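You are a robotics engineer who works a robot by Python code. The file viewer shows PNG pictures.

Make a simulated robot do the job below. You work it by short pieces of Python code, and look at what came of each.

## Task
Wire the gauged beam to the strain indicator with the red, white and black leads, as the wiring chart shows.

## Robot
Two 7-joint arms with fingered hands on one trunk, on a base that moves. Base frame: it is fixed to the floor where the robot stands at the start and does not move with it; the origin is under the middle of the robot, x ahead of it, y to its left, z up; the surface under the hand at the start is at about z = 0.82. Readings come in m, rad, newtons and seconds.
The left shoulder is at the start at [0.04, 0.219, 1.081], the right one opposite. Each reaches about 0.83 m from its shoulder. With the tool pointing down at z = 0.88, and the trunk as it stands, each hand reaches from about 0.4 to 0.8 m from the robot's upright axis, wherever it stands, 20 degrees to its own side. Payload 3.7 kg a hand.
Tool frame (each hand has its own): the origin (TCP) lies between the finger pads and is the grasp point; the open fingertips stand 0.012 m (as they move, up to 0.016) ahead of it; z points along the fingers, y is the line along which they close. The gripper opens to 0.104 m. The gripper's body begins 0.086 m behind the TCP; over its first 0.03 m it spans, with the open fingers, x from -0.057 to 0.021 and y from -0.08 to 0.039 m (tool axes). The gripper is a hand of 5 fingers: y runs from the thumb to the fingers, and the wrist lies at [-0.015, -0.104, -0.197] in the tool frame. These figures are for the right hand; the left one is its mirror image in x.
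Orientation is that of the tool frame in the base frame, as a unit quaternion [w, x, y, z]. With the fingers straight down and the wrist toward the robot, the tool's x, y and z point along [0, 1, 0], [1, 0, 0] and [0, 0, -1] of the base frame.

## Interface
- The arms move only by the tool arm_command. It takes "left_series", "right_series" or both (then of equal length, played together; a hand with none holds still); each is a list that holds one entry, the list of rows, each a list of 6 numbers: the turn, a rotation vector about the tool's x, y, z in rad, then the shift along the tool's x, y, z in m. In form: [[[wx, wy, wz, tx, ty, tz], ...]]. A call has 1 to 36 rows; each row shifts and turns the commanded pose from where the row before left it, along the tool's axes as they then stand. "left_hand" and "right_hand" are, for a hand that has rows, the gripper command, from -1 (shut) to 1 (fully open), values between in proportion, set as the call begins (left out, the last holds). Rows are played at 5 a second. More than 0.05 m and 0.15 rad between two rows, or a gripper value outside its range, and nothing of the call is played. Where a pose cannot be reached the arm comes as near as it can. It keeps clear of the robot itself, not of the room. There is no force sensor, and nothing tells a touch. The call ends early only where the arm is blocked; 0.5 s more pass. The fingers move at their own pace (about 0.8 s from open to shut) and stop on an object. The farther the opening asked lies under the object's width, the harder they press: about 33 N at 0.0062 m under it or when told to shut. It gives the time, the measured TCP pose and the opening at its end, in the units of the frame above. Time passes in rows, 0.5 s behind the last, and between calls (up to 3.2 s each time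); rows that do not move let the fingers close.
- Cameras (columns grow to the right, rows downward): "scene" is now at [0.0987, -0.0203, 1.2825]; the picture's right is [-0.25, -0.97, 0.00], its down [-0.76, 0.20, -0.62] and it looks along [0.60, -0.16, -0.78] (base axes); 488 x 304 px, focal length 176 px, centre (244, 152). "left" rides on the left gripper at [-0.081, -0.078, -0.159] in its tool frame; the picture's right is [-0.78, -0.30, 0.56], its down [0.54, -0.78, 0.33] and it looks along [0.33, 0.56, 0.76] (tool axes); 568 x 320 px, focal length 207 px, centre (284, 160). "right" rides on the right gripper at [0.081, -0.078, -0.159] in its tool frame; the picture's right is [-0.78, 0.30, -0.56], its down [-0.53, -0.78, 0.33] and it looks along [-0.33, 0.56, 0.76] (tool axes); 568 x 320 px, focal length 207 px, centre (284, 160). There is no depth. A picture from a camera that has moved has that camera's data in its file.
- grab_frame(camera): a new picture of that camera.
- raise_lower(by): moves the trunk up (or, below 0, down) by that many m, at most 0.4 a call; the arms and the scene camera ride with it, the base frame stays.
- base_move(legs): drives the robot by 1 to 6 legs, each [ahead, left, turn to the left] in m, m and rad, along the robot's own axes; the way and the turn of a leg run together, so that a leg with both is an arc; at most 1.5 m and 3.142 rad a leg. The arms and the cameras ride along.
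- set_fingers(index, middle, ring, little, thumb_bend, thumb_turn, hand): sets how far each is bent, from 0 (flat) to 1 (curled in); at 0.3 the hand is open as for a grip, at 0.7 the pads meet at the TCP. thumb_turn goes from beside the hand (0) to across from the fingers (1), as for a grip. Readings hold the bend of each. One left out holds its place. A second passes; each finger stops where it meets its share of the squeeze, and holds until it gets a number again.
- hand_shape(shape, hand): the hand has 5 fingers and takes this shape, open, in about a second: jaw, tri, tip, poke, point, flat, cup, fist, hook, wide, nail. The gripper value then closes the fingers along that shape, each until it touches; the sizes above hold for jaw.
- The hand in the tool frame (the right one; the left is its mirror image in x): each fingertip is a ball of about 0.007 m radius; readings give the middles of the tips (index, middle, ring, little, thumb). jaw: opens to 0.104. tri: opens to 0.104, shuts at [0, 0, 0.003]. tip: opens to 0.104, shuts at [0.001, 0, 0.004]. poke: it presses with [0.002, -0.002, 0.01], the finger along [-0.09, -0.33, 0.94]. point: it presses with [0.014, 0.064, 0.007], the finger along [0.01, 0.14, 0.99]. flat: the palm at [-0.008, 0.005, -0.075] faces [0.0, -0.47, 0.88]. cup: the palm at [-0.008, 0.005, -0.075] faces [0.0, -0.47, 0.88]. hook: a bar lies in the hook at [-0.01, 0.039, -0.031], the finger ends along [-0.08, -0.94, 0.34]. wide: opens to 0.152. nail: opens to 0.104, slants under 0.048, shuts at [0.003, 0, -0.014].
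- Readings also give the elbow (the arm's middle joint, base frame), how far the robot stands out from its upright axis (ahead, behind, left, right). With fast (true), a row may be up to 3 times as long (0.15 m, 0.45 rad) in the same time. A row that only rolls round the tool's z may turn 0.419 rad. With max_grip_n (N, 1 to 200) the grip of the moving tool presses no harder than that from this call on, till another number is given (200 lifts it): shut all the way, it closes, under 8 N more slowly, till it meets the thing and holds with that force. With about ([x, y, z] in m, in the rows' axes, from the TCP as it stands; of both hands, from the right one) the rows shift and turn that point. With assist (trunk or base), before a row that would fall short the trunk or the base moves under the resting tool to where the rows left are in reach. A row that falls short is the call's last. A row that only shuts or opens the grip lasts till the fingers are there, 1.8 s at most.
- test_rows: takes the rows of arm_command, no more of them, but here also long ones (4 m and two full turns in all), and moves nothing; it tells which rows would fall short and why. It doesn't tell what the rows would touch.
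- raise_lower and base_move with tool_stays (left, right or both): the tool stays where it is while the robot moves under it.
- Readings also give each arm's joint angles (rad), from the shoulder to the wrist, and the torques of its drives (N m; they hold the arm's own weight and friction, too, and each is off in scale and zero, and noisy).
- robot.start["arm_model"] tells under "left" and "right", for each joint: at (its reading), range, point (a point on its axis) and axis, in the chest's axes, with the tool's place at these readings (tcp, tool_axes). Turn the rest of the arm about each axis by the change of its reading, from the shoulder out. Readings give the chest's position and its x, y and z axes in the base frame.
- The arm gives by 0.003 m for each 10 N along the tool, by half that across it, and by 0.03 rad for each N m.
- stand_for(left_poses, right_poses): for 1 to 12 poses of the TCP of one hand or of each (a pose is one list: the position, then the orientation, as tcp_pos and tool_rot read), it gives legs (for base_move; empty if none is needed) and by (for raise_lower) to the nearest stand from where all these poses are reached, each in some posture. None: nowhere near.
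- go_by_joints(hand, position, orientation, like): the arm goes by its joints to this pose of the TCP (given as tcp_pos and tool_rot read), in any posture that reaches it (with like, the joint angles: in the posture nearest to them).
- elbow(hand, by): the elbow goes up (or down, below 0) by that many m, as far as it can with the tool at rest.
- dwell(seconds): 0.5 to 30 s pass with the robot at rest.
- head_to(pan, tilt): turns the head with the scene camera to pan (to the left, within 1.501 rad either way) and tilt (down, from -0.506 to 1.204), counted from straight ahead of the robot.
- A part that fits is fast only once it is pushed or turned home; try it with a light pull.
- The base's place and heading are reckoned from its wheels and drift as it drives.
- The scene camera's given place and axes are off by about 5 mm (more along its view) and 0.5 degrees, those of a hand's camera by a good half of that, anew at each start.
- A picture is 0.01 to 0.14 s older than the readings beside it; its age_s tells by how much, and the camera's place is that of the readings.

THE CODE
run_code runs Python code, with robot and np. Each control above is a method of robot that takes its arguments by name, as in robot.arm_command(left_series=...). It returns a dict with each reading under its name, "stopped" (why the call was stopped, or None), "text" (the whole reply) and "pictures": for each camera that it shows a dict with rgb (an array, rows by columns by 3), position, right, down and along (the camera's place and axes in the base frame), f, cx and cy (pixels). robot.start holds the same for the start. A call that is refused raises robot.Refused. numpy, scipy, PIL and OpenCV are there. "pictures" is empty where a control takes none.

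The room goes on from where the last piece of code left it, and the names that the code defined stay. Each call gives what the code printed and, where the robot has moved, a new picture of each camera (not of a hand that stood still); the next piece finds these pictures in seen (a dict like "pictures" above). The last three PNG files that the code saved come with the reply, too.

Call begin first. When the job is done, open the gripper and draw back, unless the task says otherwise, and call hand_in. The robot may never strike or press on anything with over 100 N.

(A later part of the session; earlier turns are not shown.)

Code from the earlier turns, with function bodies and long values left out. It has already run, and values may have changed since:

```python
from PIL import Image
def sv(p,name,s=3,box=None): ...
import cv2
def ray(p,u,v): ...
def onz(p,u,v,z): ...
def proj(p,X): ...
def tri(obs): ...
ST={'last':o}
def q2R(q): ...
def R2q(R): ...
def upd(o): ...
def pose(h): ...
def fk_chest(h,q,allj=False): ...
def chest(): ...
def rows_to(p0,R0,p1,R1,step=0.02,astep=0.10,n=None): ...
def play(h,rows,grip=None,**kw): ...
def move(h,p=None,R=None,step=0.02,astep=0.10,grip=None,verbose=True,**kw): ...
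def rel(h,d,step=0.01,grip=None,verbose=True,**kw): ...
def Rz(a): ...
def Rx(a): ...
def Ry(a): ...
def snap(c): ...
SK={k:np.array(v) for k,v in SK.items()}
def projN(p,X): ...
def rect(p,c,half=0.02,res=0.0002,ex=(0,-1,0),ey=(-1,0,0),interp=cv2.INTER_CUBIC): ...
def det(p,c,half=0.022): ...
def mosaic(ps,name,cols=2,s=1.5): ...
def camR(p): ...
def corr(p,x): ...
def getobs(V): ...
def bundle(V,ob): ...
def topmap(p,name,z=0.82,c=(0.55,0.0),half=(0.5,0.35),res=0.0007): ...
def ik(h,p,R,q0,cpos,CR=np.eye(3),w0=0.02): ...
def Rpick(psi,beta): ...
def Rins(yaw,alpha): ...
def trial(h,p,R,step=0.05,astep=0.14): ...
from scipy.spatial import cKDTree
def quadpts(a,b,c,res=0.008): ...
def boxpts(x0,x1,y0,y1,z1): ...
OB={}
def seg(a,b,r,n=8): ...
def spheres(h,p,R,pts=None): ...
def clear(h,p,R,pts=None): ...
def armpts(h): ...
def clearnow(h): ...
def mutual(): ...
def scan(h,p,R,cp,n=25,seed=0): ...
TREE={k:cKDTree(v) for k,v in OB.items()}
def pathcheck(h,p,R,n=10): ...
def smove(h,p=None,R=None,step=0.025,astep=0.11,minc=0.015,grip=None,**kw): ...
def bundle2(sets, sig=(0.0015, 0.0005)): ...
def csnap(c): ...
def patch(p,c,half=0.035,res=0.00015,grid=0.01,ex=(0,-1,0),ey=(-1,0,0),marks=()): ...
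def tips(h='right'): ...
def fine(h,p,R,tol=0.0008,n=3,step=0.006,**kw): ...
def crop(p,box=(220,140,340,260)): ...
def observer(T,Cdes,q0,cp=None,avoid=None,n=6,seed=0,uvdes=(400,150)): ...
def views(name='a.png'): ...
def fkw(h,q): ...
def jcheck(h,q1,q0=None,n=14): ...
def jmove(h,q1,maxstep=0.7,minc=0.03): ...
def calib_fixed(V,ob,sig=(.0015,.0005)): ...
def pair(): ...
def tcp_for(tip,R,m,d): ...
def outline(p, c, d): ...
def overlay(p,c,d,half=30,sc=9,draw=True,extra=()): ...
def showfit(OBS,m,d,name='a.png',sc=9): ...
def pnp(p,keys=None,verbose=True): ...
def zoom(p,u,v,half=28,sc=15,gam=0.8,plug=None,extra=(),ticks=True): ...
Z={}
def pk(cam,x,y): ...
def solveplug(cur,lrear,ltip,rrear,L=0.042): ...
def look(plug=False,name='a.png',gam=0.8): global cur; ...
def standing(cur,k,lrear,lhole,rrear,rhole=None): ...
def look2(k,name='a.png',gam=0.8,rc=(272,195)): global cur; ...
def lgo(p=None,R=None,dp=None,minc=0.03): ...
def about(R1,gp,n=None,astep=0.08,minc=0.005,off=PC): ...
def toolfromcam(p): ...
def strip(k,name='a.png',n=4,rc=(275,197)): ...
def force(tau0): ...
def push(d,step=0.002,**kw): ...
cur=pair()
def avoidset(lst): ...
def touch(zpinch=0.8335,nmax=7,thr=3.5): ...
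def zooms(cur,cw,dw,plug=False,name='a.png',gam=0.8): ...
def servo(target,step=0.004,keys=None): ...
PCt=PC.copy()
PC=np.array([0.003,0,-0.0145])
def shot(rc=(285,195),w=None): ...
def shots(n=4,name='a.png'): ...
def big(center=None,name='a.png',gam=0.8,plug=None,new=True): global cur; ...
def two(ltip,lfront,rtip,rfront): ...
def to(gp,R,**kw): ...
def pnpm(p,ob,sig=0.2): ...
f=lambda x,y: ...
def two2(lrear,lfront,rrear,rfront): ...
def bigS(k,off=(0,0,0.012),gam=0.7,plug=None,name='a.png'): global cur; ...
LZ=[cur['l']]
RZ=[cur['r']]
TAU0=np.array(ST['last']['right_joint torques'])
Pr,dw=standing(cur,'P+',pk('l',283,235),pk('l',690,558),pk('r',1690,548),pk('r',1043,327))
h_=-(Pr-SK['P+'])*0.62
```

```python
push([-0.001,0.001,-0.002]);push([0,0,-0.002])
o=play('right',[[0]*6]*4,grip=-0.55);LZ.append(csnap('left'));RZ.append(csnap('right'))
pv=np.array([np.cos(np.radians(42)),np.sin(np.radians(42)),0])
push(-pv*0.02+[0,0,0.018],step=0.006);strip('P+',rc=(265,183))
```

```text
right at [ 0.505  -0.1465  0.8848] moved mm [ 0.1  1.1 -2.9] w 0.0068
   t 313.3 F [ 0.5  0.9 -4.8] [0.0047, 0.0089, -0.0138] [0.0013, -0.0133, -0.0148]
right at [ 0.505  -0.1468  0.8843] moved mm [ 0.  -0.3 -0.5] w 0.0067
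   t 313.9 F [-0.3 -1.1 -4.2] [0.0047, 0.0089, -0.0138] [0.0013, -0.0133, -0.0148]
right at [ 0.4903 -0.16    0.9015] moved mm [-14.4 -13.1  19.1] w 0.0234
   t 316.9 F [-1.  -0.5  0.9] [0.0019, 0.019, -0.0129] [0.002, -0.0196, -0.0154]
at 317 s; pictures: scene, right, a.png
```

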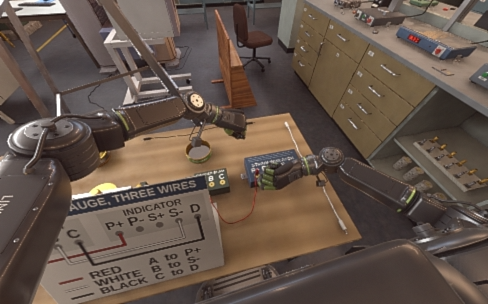

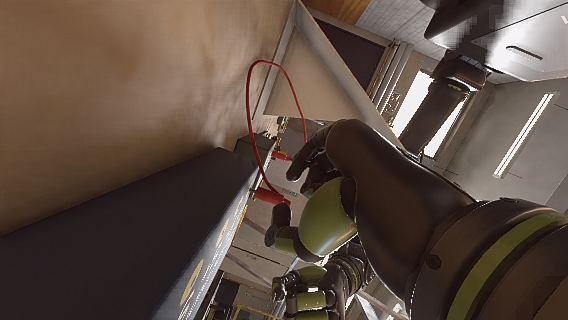

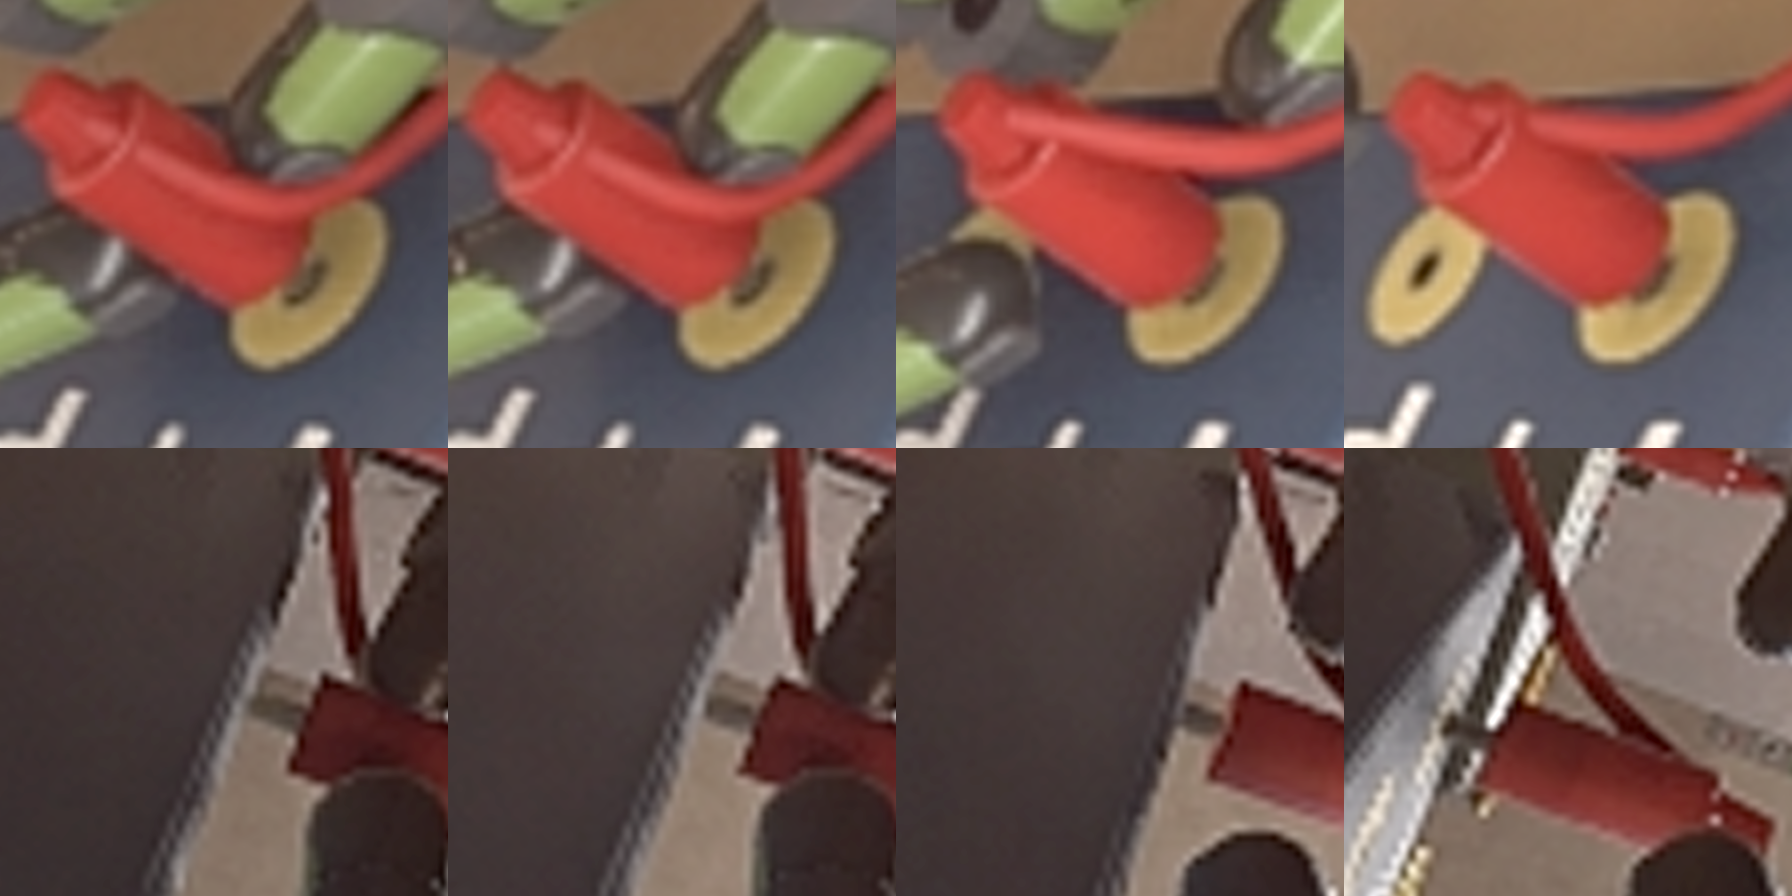

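```python
PCn=np.array([0.003,0,-0.0145])
def shape(sh,gv=-0.5):
    global PC
    upd(robot.hand_shape(shape=sh,hand='right'));play('right',[[0]*6]*4,grip=gv);PC=(PCt if sh=='tip' else PCn).copy()
rel('right',[-0.005,-0.01,0.05],step=0.015)
to([0.49,-0.19,0.99],Rins(70,0),step=0.02,astep=0.12)
shape('tip')
Rq=Rins(50,0)
to(SK['P+']+[0,0,0.06],Rq)
r_=servo(SK['P+']+[0,0,0.041])
look2('P+',rc=(275,197))
```

```text
right at [ 0.4846 -0.1689  0.9512] moved mm [-5.7 -8.9 49.7] w 0.0234
right at [ 0.4933 -0.1916  0.9749] err mm [ 0.5 -0.6 -0.6] ang 0.0031 w 0.0234 q [0.77, 1.079, -0.782, 2.086, 1.532, -1.183, -0.414]
right at [ 0.4973 -0.1545  0.9323] err mm [-1.3  0.2 -1.5] ang 0.0028 w 0.0249 q [0.674, 0.983, -0.857, 2.185, 1.068, -1.112, 0.127]
pnp ['B', 'C', 'P-', 'S+'] [-1.1 -0.4  1.5 -0.5  0.1  0. ]
pinch by camera [ 0.4985 -0.1542  0.9122] err [0.3 0.2 1. ] reading [ 0.4992 -0.1549  0.9116]
at 328 s; pictures: scene, right, a.png
```

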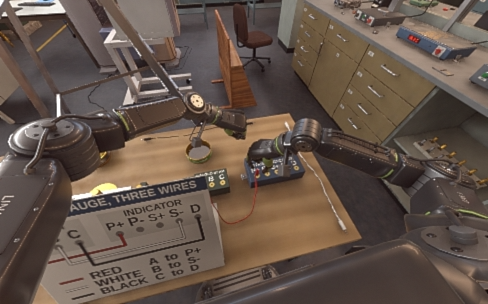

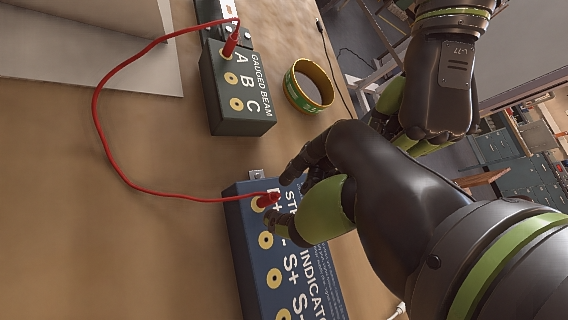

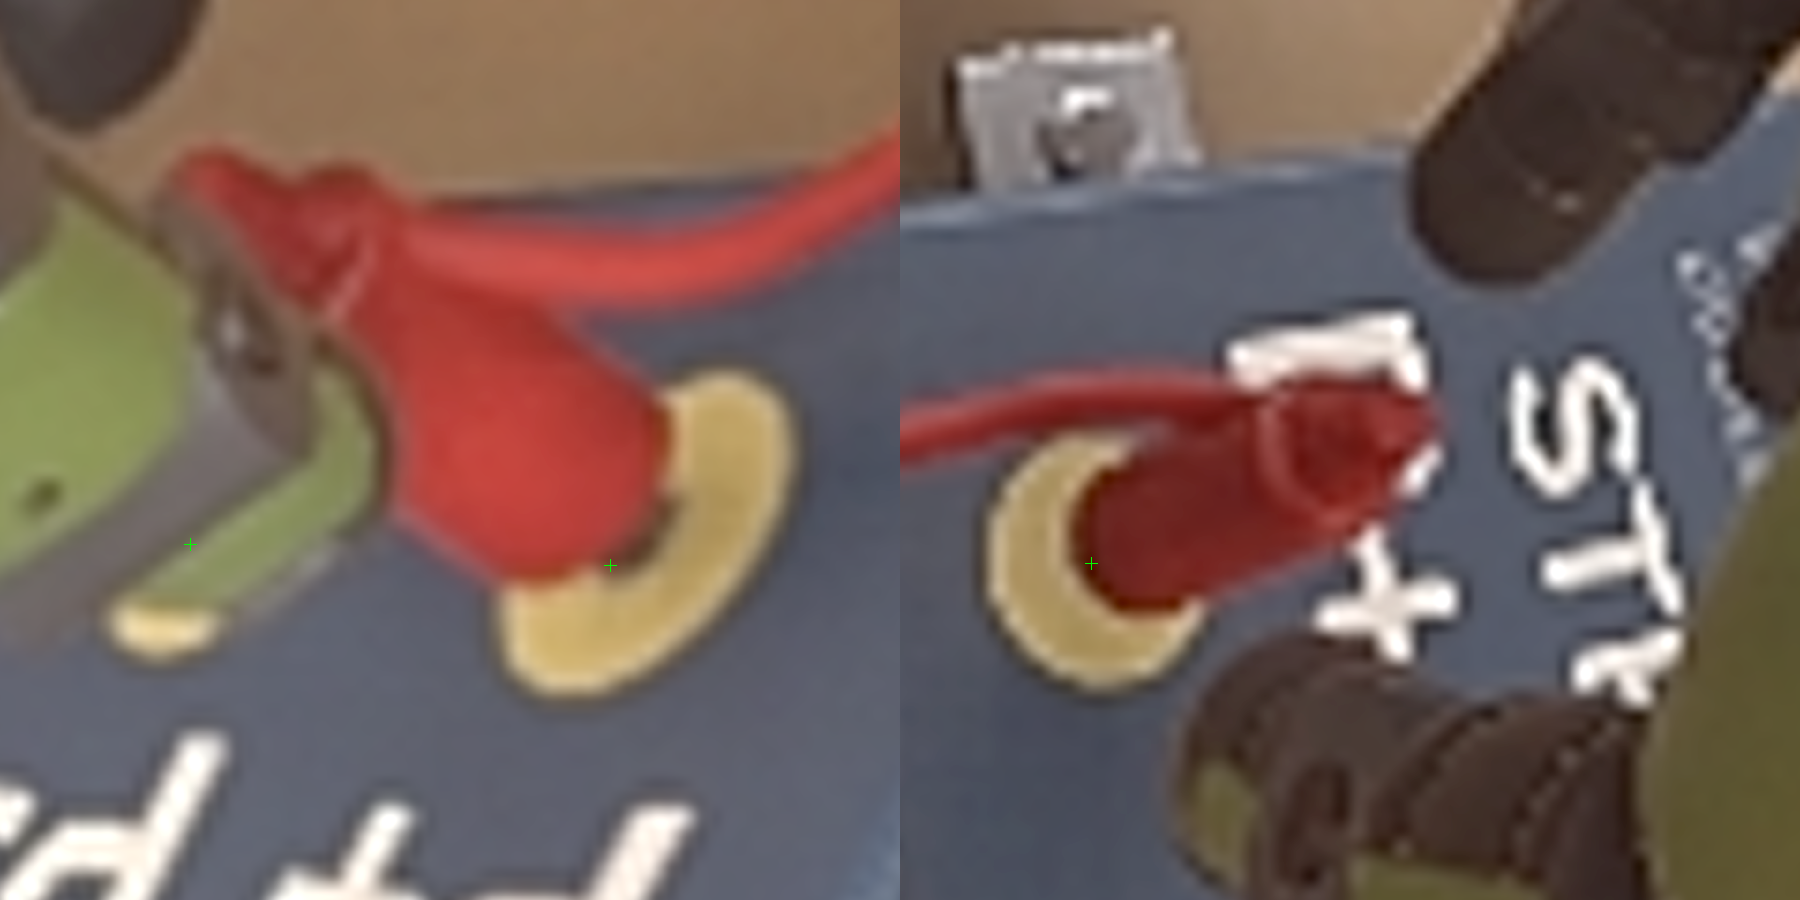

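```python
def press(k,nmax=9,Fmax=17):
    global TAU0,LZ,RZ
    p,R=pose('right');rel('right',R[:,1]*0.0015,verbose=False)
    o=play('right',[[0]*6]*10,grip=-1,max_grip_n=8);LZ=[csnap('left')];RZ=[csnap('right')];print(o['right_fingertips'][0],o['right_fingertips'][4])
    TAU0=np.array(o['right_joint torques']);tot=np.zeros(3);F=np.zeros(3)
    for i in range(nmax):
        d=np.array([0,0,-0.003])-(R[:,1]*0.001 if F[2]<-6 else 0);tot+=d
        push(d,verbose=False);F=force(TAU0);ft=ST['last']['right_fingertips']
        if F[2]<-Fmax or abs(ft[0][0])>0.005 or abs(ft[4][0])>0.005: break
    return tot
tot=press('P+');strip('P+',n=5)
```

```text
[0.001, 0.0065, 0.0055] [-0.0003, -0.0089, 0.0037]
   t 332.0 F [-0.1 -0.3 -2.4] [0.001, 0.0065, 0.0055] [-0.0003, -0.0089, 0.0037]
   t 332.7 F [ 0.3  0.4 -5.9] [0.001, 0.0065, 0.0055] [-0.0005, -0.0091, 0.0038]
   t 333.3 F [ 0.7  1.3 -9.4] [0.001, 0.0065, 0.0055] [-0.0005, -0.0091, 0.0038]
   t 334.0 F [ 1.1  0.9 -7.8] [0.001, 0.0065, 0.0055] [-0.001, -0.0091, 0.0029]
   t 334.7 F [  1.1   0.4 -12.9] [0.001, 0.0065, 0.0055] [-0.001, -0.0091, 0.0029]
   t 335.3 F [ -0.5  -0.  -15.6] [0.001, 0.0065, 0.0055] [-0.001, -0.0091, 0.0029]
   t 336.2 F [ -1.4  -1.4 -21.2] [0.0025, 0.007, 0.0051] [-0.001, -0.0091, 0.0029]
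at 336 s; pictures: scene, right
```

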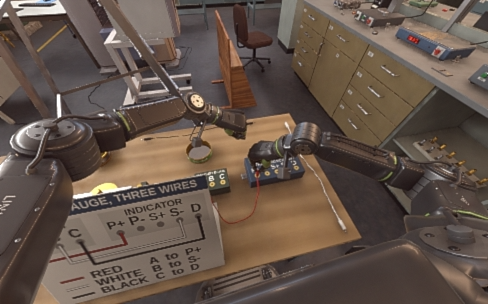

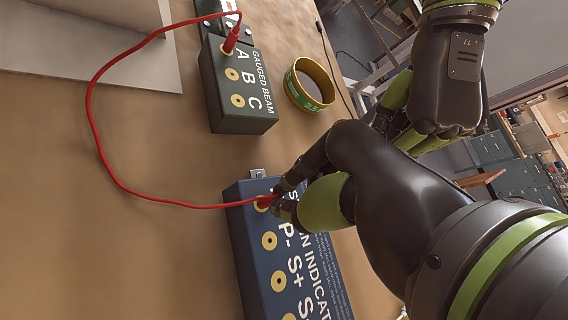

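```python
def release(k,tot):
    p,R=pose('right');rel('right',[-tot[0],-tot[1],0.012],step=0.004,verbose=False)
    play('right',[[0]*6]*3,grip=-0.45);rel('right',[0,0,0.012],step=0.006,verbose=False)
    LZ.append(csnap('left'));RZ.append(csnap('right'))
def seatview(k,name='b.png',gam=0.8):
    global cur
    cur=pair();cur['l']=pnp(cur['l']);cur['r']=pnp(cur['r'])
    big(SK[k]+[0,0,0.012],plug=(SK[k]+[0,0,.014],np.array([0,0,-1.])),new=False,name=name,gam=gam)
release('P+',tot);strip('P+',n=4);seatview('P+')
```

```text
pnp: no sockets
pnp ['B', 'C', 'P-', 'S+'] [-2.  -0.8  0.4 -0.3  1.  -1.3]
at 340 s; pictures: scene, right, a.png, b.png
```

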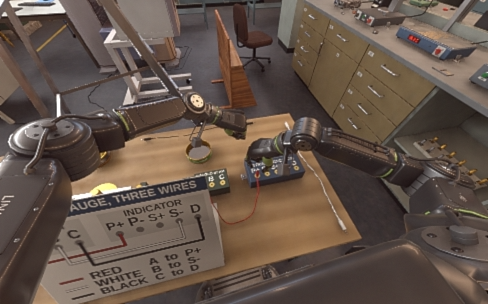

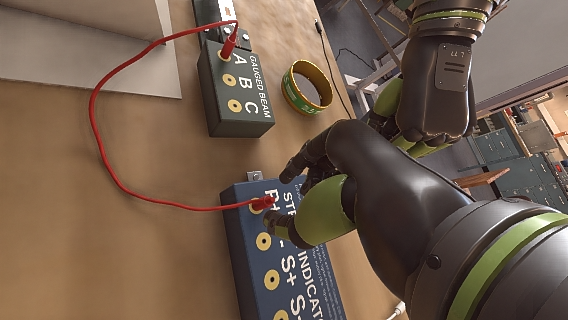

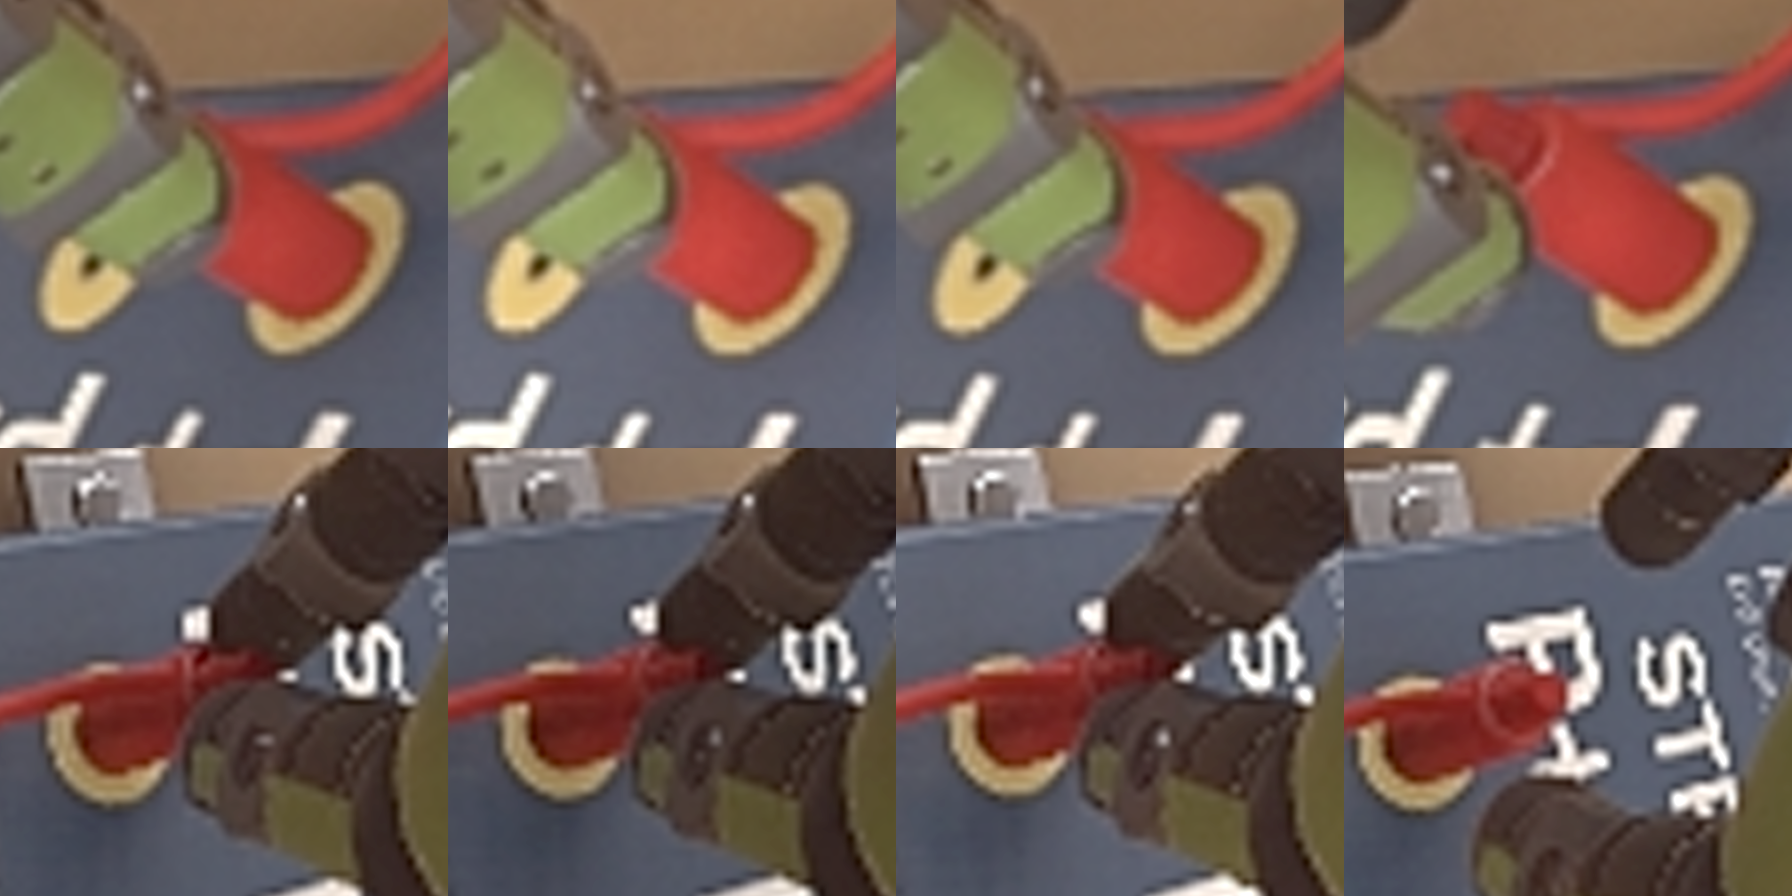

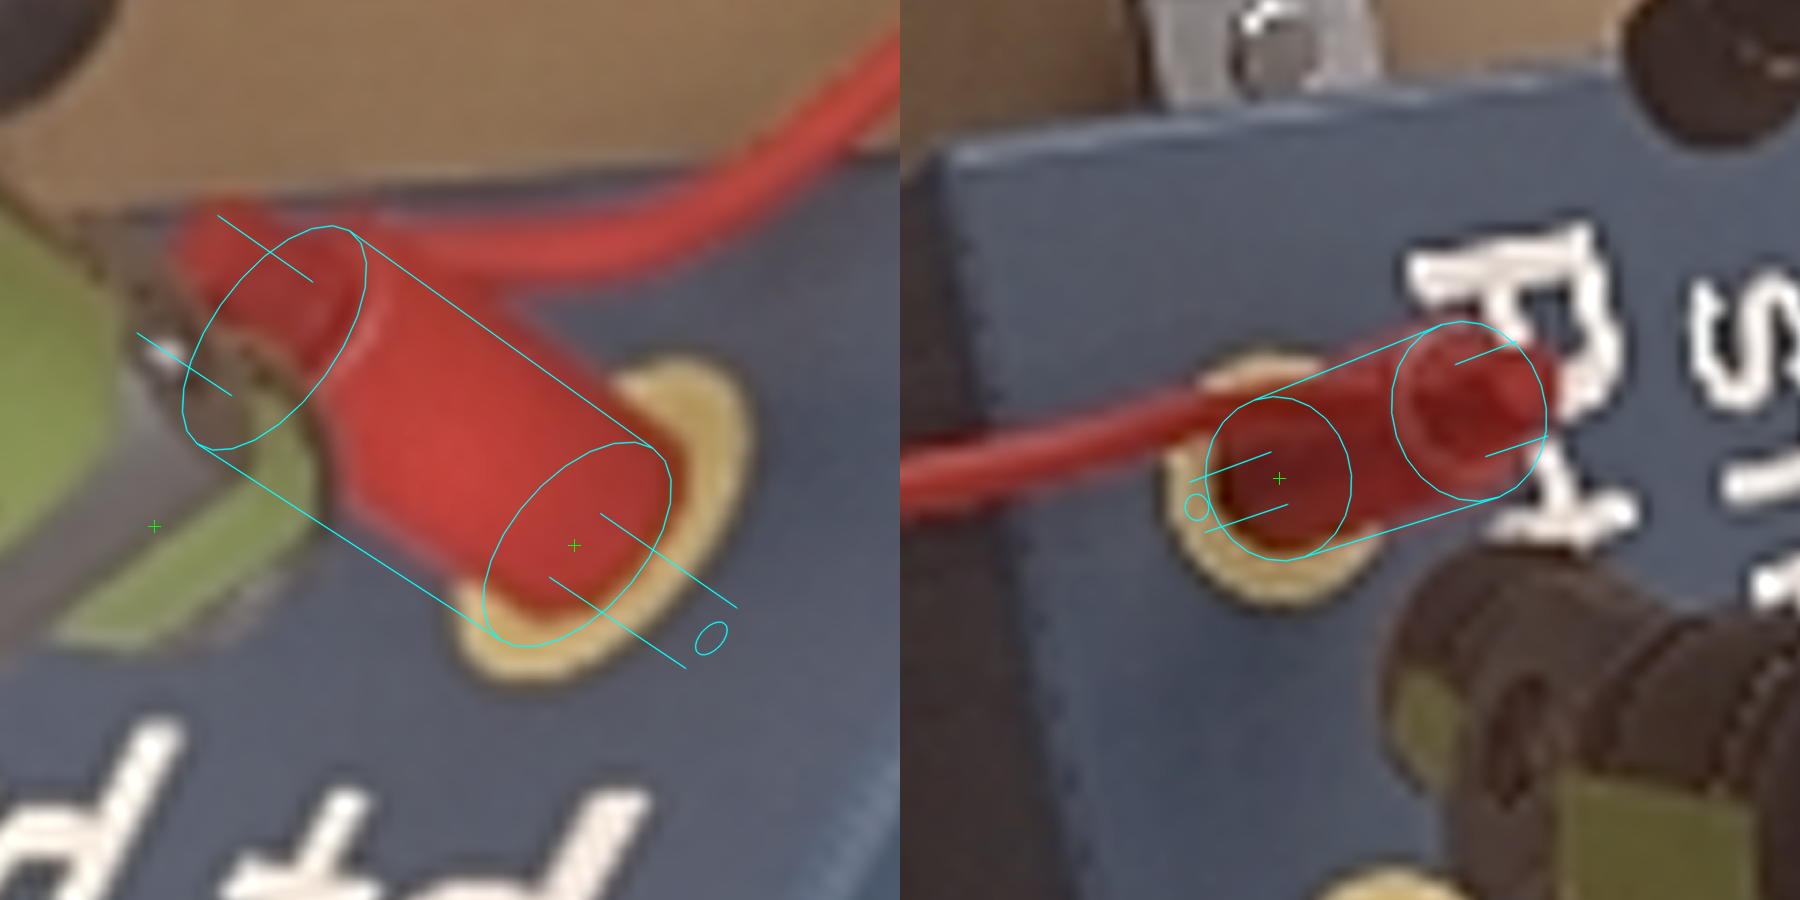

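```python
def pulltest(k,keys=None):
    global LZ,RZ,TAU0
    p,R=pose('right');servo(SK[k]+R[:,1]*0.001+[0,0,0.021],step=0.006,keys=keys)
    o=play('right',[[0]*6]*12,grip=-1,max_grip_n=4);TAU0=np.array(o['right_joint torques'])
    LZ=[csnap('left')];RZ=[csnap('right')]
    push([0,0,0.002],verbose=False);push([0,0,0.002],verbose=False)
    rel('right',[0,0,-0.004],step=0.004,verbose=False);play('right',[[0]*6]*3,grip=-0.45)
    rel('right',[0,0,0.024],step=0.006,verbose=False);LZ.append(csnap('left'));RZ.append(csnap('right'));strip(k)
pulltest('P+')
rel('right',[0,-0.01,0.06],step=0.015)
def addplug(k,hgt):
    OB['plug'+k]=np.array([SK[k]+[0.006*np.cos(a),0.006*np.sin(a),z] for z in np.arange(0,hgt,0.005) for a in np.arange(0,6.28,0.8)]);TREE['plug'+k]=cKDTree(OB['plug'+k])
addplug('P+',0.038);addplug('A',0.055)
ql=np.array(ST['last']['left_joint angles'])
av=avoidset([(SK['B']+[0,0,0.02],Rins(25,40)),(SK['B']+[0,0,0.04],Rins(50,0))])
ob_=observer(SK['B']+[0,0,0.02],np.array([0.585,0.16,1.025]),ql,avoid=av,n=4,uvdes=(390,70));qO3=ob_[1]
print(jcheck('left',qO3))
```

```text
pnp ['B', 'C', 'S+'] [-1.7  0.8  0.1  0.4  0.7 -0.4]
pinch by camera [ 0.4974 -0.153   0.8908] err [-1.6  0.6 -0.5] reading [ 0.4966 -0.1538  0.8904]
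   t 344.9 F [-0.  -0.9  4.3] [0.0007, 0.0097, 0.0049] [0.0, -0.0133, 0.0031]
   t 345.5 F [ 0.1 -0.4  7.3] [0.0007, 0.0095, 0.0052] [0.0013, -0.0128, 0.0026]
right at [ 0.4982 -0.1646  0.9781] moved mm [  0.7 -10.2  59.2] w 0.0308
cost 0.08 q [ 1.54  0.38 -1.94  1.14  2.66 -0.88 -2.09] tcp [0.647 0.002 0.935] cam [0.582 0.158 1.031] uv [376.  56.] dist 0.220 elb [0.44 0.32 1.21] {'chart': 0.055, 'beam': 0.109, 'ind': 0.147, 'sieve': 0.097, 'stuff': 0.166, 'plugA': 0.119, 'plugP+': 0.188, 'table': 0.137}
cost 0.08 q [ 1.54  0.38 -1.94  1.14  2.66 -0.88 -2.09] tcp [0.647 0.002 0.935] cam [0.582 0.158 1.031] uv [376.  56.] dist 0.220 elb [0.44 0.32 1.21] {'chart': 0.055, 'beam': 0.109, 'ind': 0.147, 'sieve': 0.097, 'stuff': 0.166, 'plugA': 0.119, 'plugP+': 0.188, 'table': 0.137}
{'chart': (0.043, 15, np.float64(0.0)), 'beam': (0.109, 7, np.float64(0.93)), 'ind': (0.102, 7, np.float64(0.14)), 'sieve': (0.095, 8, np.float64(0.5)), 'stuff': (0.166, 0, np.float64(1.0)), 'plugA': (0.104, 0, np.float64(0.0)), 'plugP+': (0.14, 7, np.float64(0.0)), 'table': (0.135, 8, np.float64(0.21)), 'other': (0.071, 0, np.float64(0.0))}
at 351 s; pictures: scene, right, a.png
```

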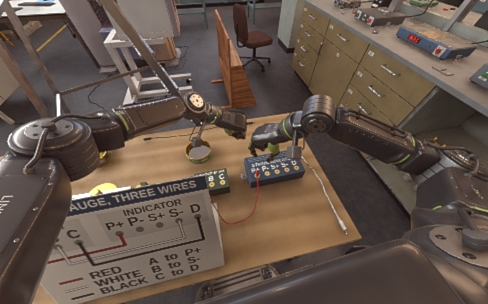

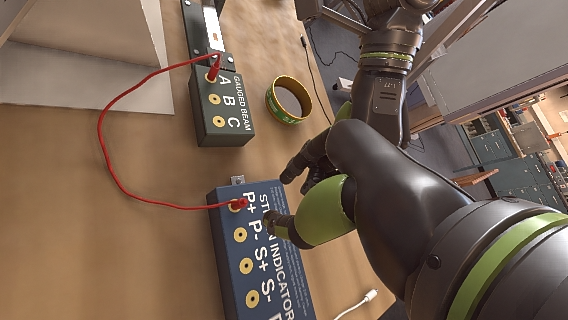

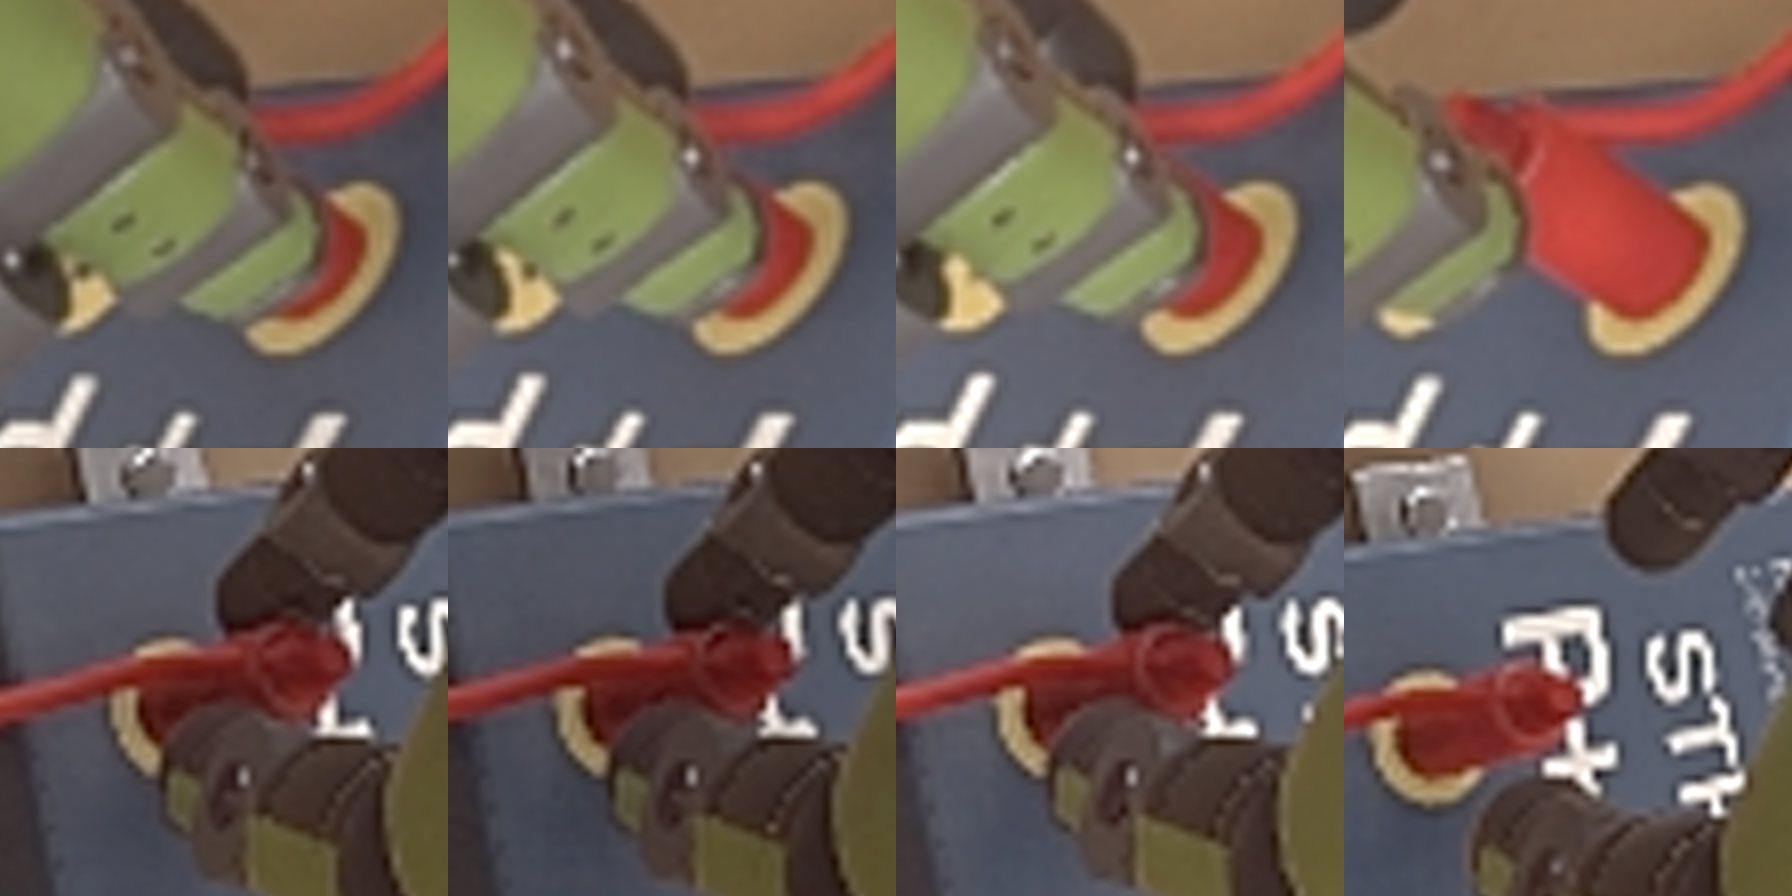

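```python
to([0.66,-0.34,0.98],Rins(40,0))
jmove('left',qO3,maxstep=0.3,minc=0.025)
shape('nail',-0.55)
W1=csnap('right')
to([0.75,-0.385,0.90],Rpick(-3,30))
W2=csnap('right')
c=[0.765,-0.385,0.826]
mosaic([patch(W1,c),patch(W2,c)],'a.png',2,1.5)
```

```text
right at [ 0.6591 -0.3413  0.9835] err mm [-1.2 -0.9  0. ] ang 0.01 w 0.0308 q [0.956, 0.953, -0.73, 1.398, 1.447, -1.23, -0.461]
t 0.50 time 354.9 dq 0.13 [0.6565, -0.0621, 0.9311] [0.45, 0.2783, 1.1871] chart 0.036
t 1.00 time 356.0 dq 0.18 [0.648, -0.0002, 0.9325] [0.4344, 0.3222, 1.1869] chart 0.033
right at [ 0.761  -0.3846  0.8892] err mm [1.2 0.9 0.3] ang 0.0088 w 0.0235 q [1.213, 0.499, -0.644, 0.18, 1.62, -1.267, -2.314]
at 362 s; pictures: scene, right, left, a.png
```

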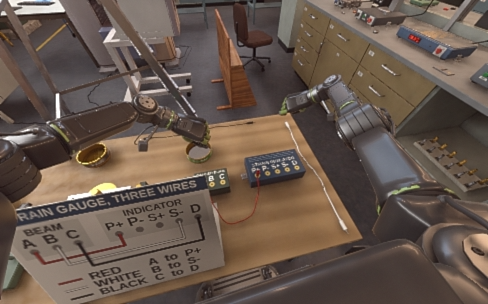

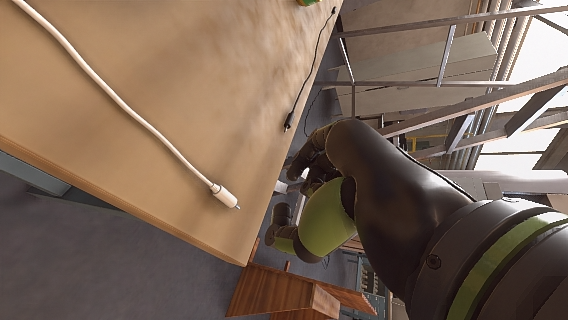

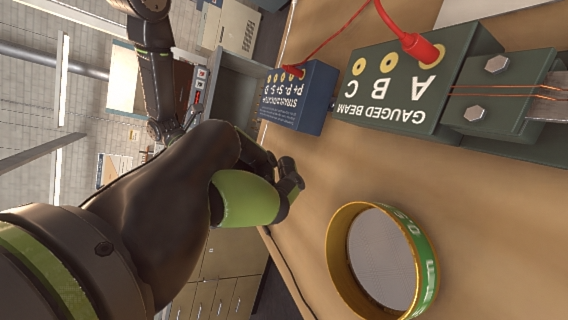

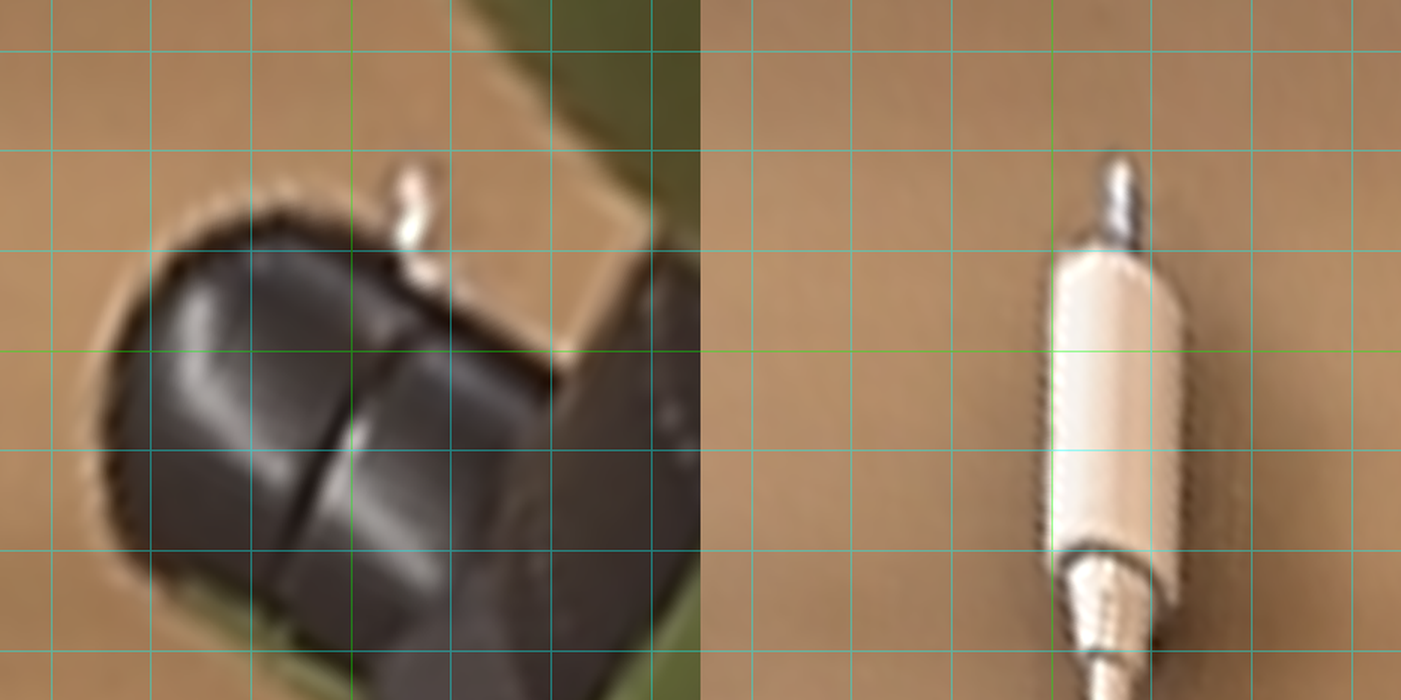

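```python
G=np.array([0.755,-0.3912,0.827])
for b in (50,55,58):
    Rp=Rpick(-2,b);print(b,clear('right',G-Rp@PC,Rp));trial('right',G-Rp@PC+[0,0,-0.004],Rp)
print(ST['last']['chest position'],ST['last']['robot x, y, heading'])
```

```text
50 {'chart': (0.506, 2), 'beam': (0.336, 5), 'ind': (0.1, 5), 'sieve': (0.339, 7), 'stuff': (0.649, 7), 'plugA': (0.445, 5), 'plugP+': (0.28, 5), 'table': (0.014, 8)}
right hand would fall short: row 3 (row 3: the arm is stretched; short by 0.01 m and 0.035 rad; the last pose is in reach with the trunk moved by -0.15 m; with assist the robot looks for a place from which the rows are in reach)
right fingertips at the last pose, as now bent (base frame): [[0.756, -0.371, 0.823], [0.737, -0.392, 0.852], [0.742, -0.396, 0.871], [0.743, -0.397, 0.883], [0.754, -0.409, 0.824]]
55 {'chart': (0.504, 2), 'beam': (0.334, 5), 'ind': (0.096, 4), 'sieve': (0.339, 7), 'stuff': (0.649, 7), 'plugA': (0.443, 5), 'plugP+': (0.277, 5), 'table': (0.012, 8)}
every row is in reach
right fingertips at the last pose, as now bent (base frame): [[0.756, -0.371, 0.823], [0.734, -0.392, 0.851], [0.737, -0.396, 0.869], [0.738, -0.397, 0.882], [0.754, -0.409, 0.824]]
58 {'chart': (0.504, 2), 'beam': (0.333, 5), 'ind': (0.093, 4), 'sieve': (0.339, 7), 'stuff': (0.649, 7), 'plugA': (0.441, 5), 'plugP+': (0.275, 5), 'table': (0.01, 8)}
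every row is in reach
right fingertips at the last pose, as now bent (base frame): [[0.756, -0.371, 0.823], [0.733, -0.392, 0.85], [0.735, -0.396, 0.868], [0.735, -0.397, 0.881], [0.754, -0.409, 0.824]]
[0.1021, -0.0004, 1.2219] [0.0968, -0.0011, 0.001]
at 362 s; pictures: scene
```

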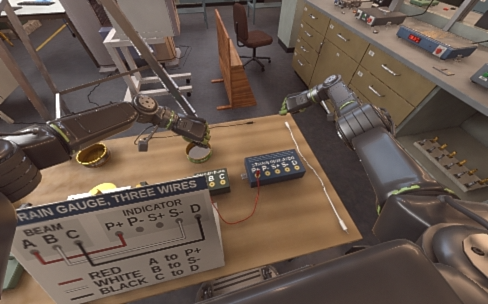

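```python
sc=snap('scene');r_=csnap('right');l_=csnap('left')
Image.fromarray(cv2.resize(sc['rgb'],None,fx=3,fy=3,interpolation=cv2.INTER_CUBIC)).save('a.png')
Image.fromarray(np.vstack([cv2.resize(r_['rgb'],None,fx=2,fy=2,interpolation=cv2.INTER_CUBIC),cv2.resize(l_['rgb'],None,fx=2,fy=2,interpolation=cv2.INTER_CUBIC)])).save('b.png')
print(ST['last']['text'])
print(PC,PCt,PCn)
```

```text
time: 361.7
left_tcp_pos: [0.6472, 0.0015, 0.9336]
left_tool_rot: [0.123, 0.93, -0.284, 0.2]
left_grip_width: 0.0
left_shape: fist
left_bend: [1.0, 1.0, 1.0, 1.0, 0.85, 0.84]
left_fingertips: [[-0.0064, -0.005, -0.0569], [0.0098, -0.0073, -0.057], [0.0258, -0.0093, -0.0638], [0.0374, -0.01, -0.0668], [-0.0198, 0.0183, -0.0193]]
left_joint angles: [1.461, 0.403, -1.784, 1.141, 2.485, -0.929, -2.004]
left_joint torques: [18.99, 1.83, 6.5, -0.62, 0.73, 0.14, 0.15]
left_elbow: [0.4346, 0.3251, 1.1839]
right_tcp_pos: [0.761, -0.3846, 0.8892]
right_tool_rot: [0.261, 0.022, 0.965, -0.005]
right_grip_width: 0.0235
right_shape: nail
right_bend: [0.72, 0.93, 0.95, 0.96, 0.5, 1.0]
right_fingertips: [[0.0022, 0.0187, -0.0144], [-0.008, -0.0026, -0.0465], [-0.0241, -0.006, -0.0552], [-0.0362, -0.0086, -0.0617], [0.002, -0.0185, -0.0152]]
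right_joint angles: [1.213, 0.499, -0.644, 0.18, 1.62, -1.267, -2.314]
right_joint torques: [15.09, 2.35, 1.71, 5.85, 0.63, 0.22, -0.07]
right_elbow: [0.4099, -0.3618, 1.1368]
right joints allow a turn about the tool's z of: [1.047, 0.0]
trunk travel left (down, up): [-0.458, 0.013]
robot x, y, heading: [0.0968, -0.0011, 0.001]
stands out: [0.695, 0.297, 0.398, 0.547]
chest position: [0.1021, -0.0004, 1.2219]
chest axes: [[1.0, -0.0008, -0.0039], [0.0008, 1.0, 0.0007], [0.0039, -0.0007, 1.0]]
head pan, tilt: [-0.251, 0.901]
[ 0.003   0.     -0.0145] [0.0005 0.     0.0035] [ 0.003   0.     -0.0145]
at 362 s; pictures: a.png, b.png
```

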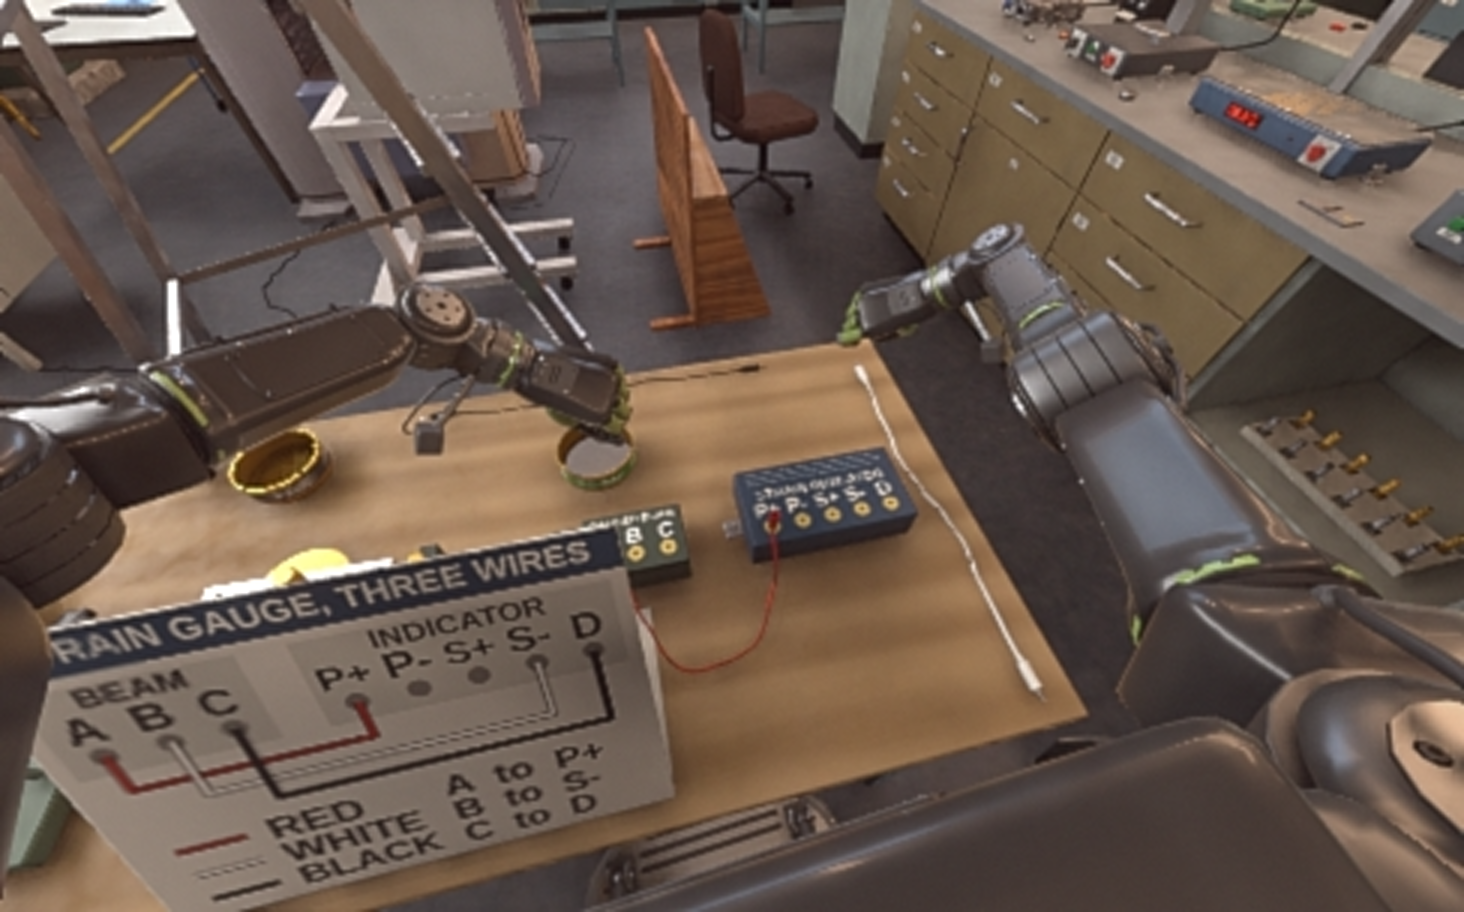

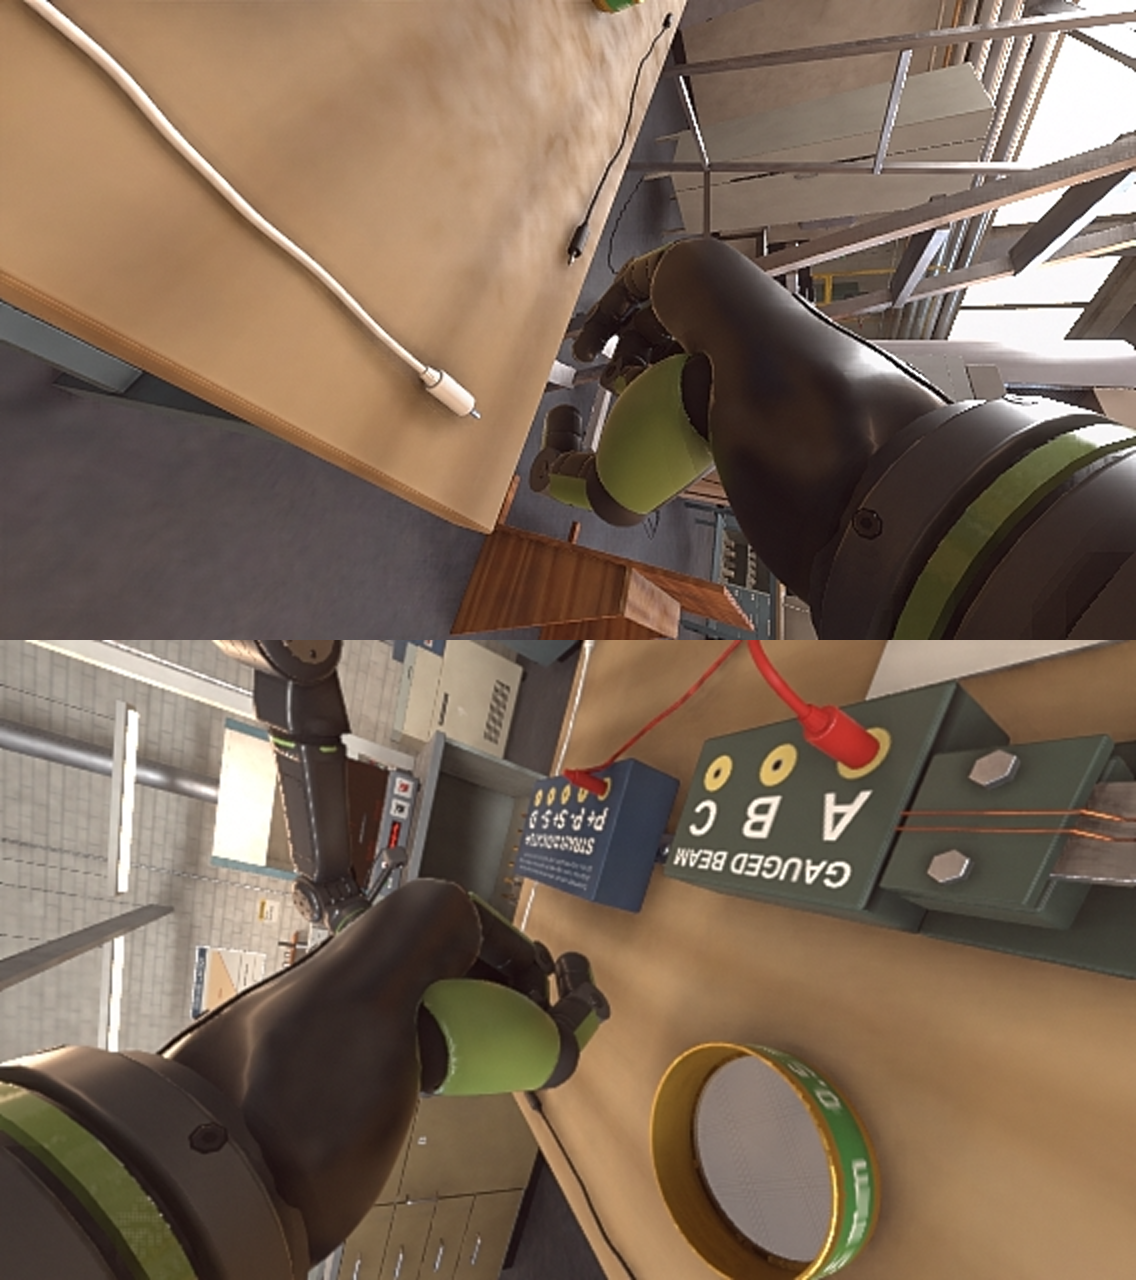

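```python
G=np.array([0.755,-0.3912,0.827]);Rp=Rpick(-2,55)
ok=to(G+[0,0,0.03],Rp,minc=0.005)
r_=csnap('right');sc=snap('scene')
pl=(np.array([0.756,-0.3912,0.826]),np.array([np.cos(np.radians(-2)),np.sin(np.radians(-2)),0]))
a,Z['r']=zoom(r_,*proj(r_,pl[0]),half=45,sc=10,plug=pl)
b,_=zoom(sc,*proj(sc,pl[0]),half=30,sc=15,plug=pl)
Image.fromarray(np.hstack([a,b])).save('a.png')
print(tips(),ST['last']['chest position'],clearnow('left'))
```

```text
right at [ 0.7703 -0.3916  0.8509] err mm [ 1.7  0.1 -0.2] ang 0.0037 w 0.0235 q [0.805, 0.606, -0.417, 0.599, 1.85, -0.979, -2.656]
   near: {'table': (0.042, 8)}
(array([ 0.7579, -0.3725,  0.8573]), array([ 0.7561, -0.4096,  0.8581])) [0.1007, -0.0017, 1.2205] {'chart': (0.031, 16), 'beam': (0.108, 7), 'ind': (0.146, 7), 'sieve': (0.096, 8), 'stuff': (0.165, 0), 'plugA': (0.119, 5), 'plugP+': (0.187, 7), 'table': (0.136, 8)}
at 364 s; pictures: scene, right, a.png
```

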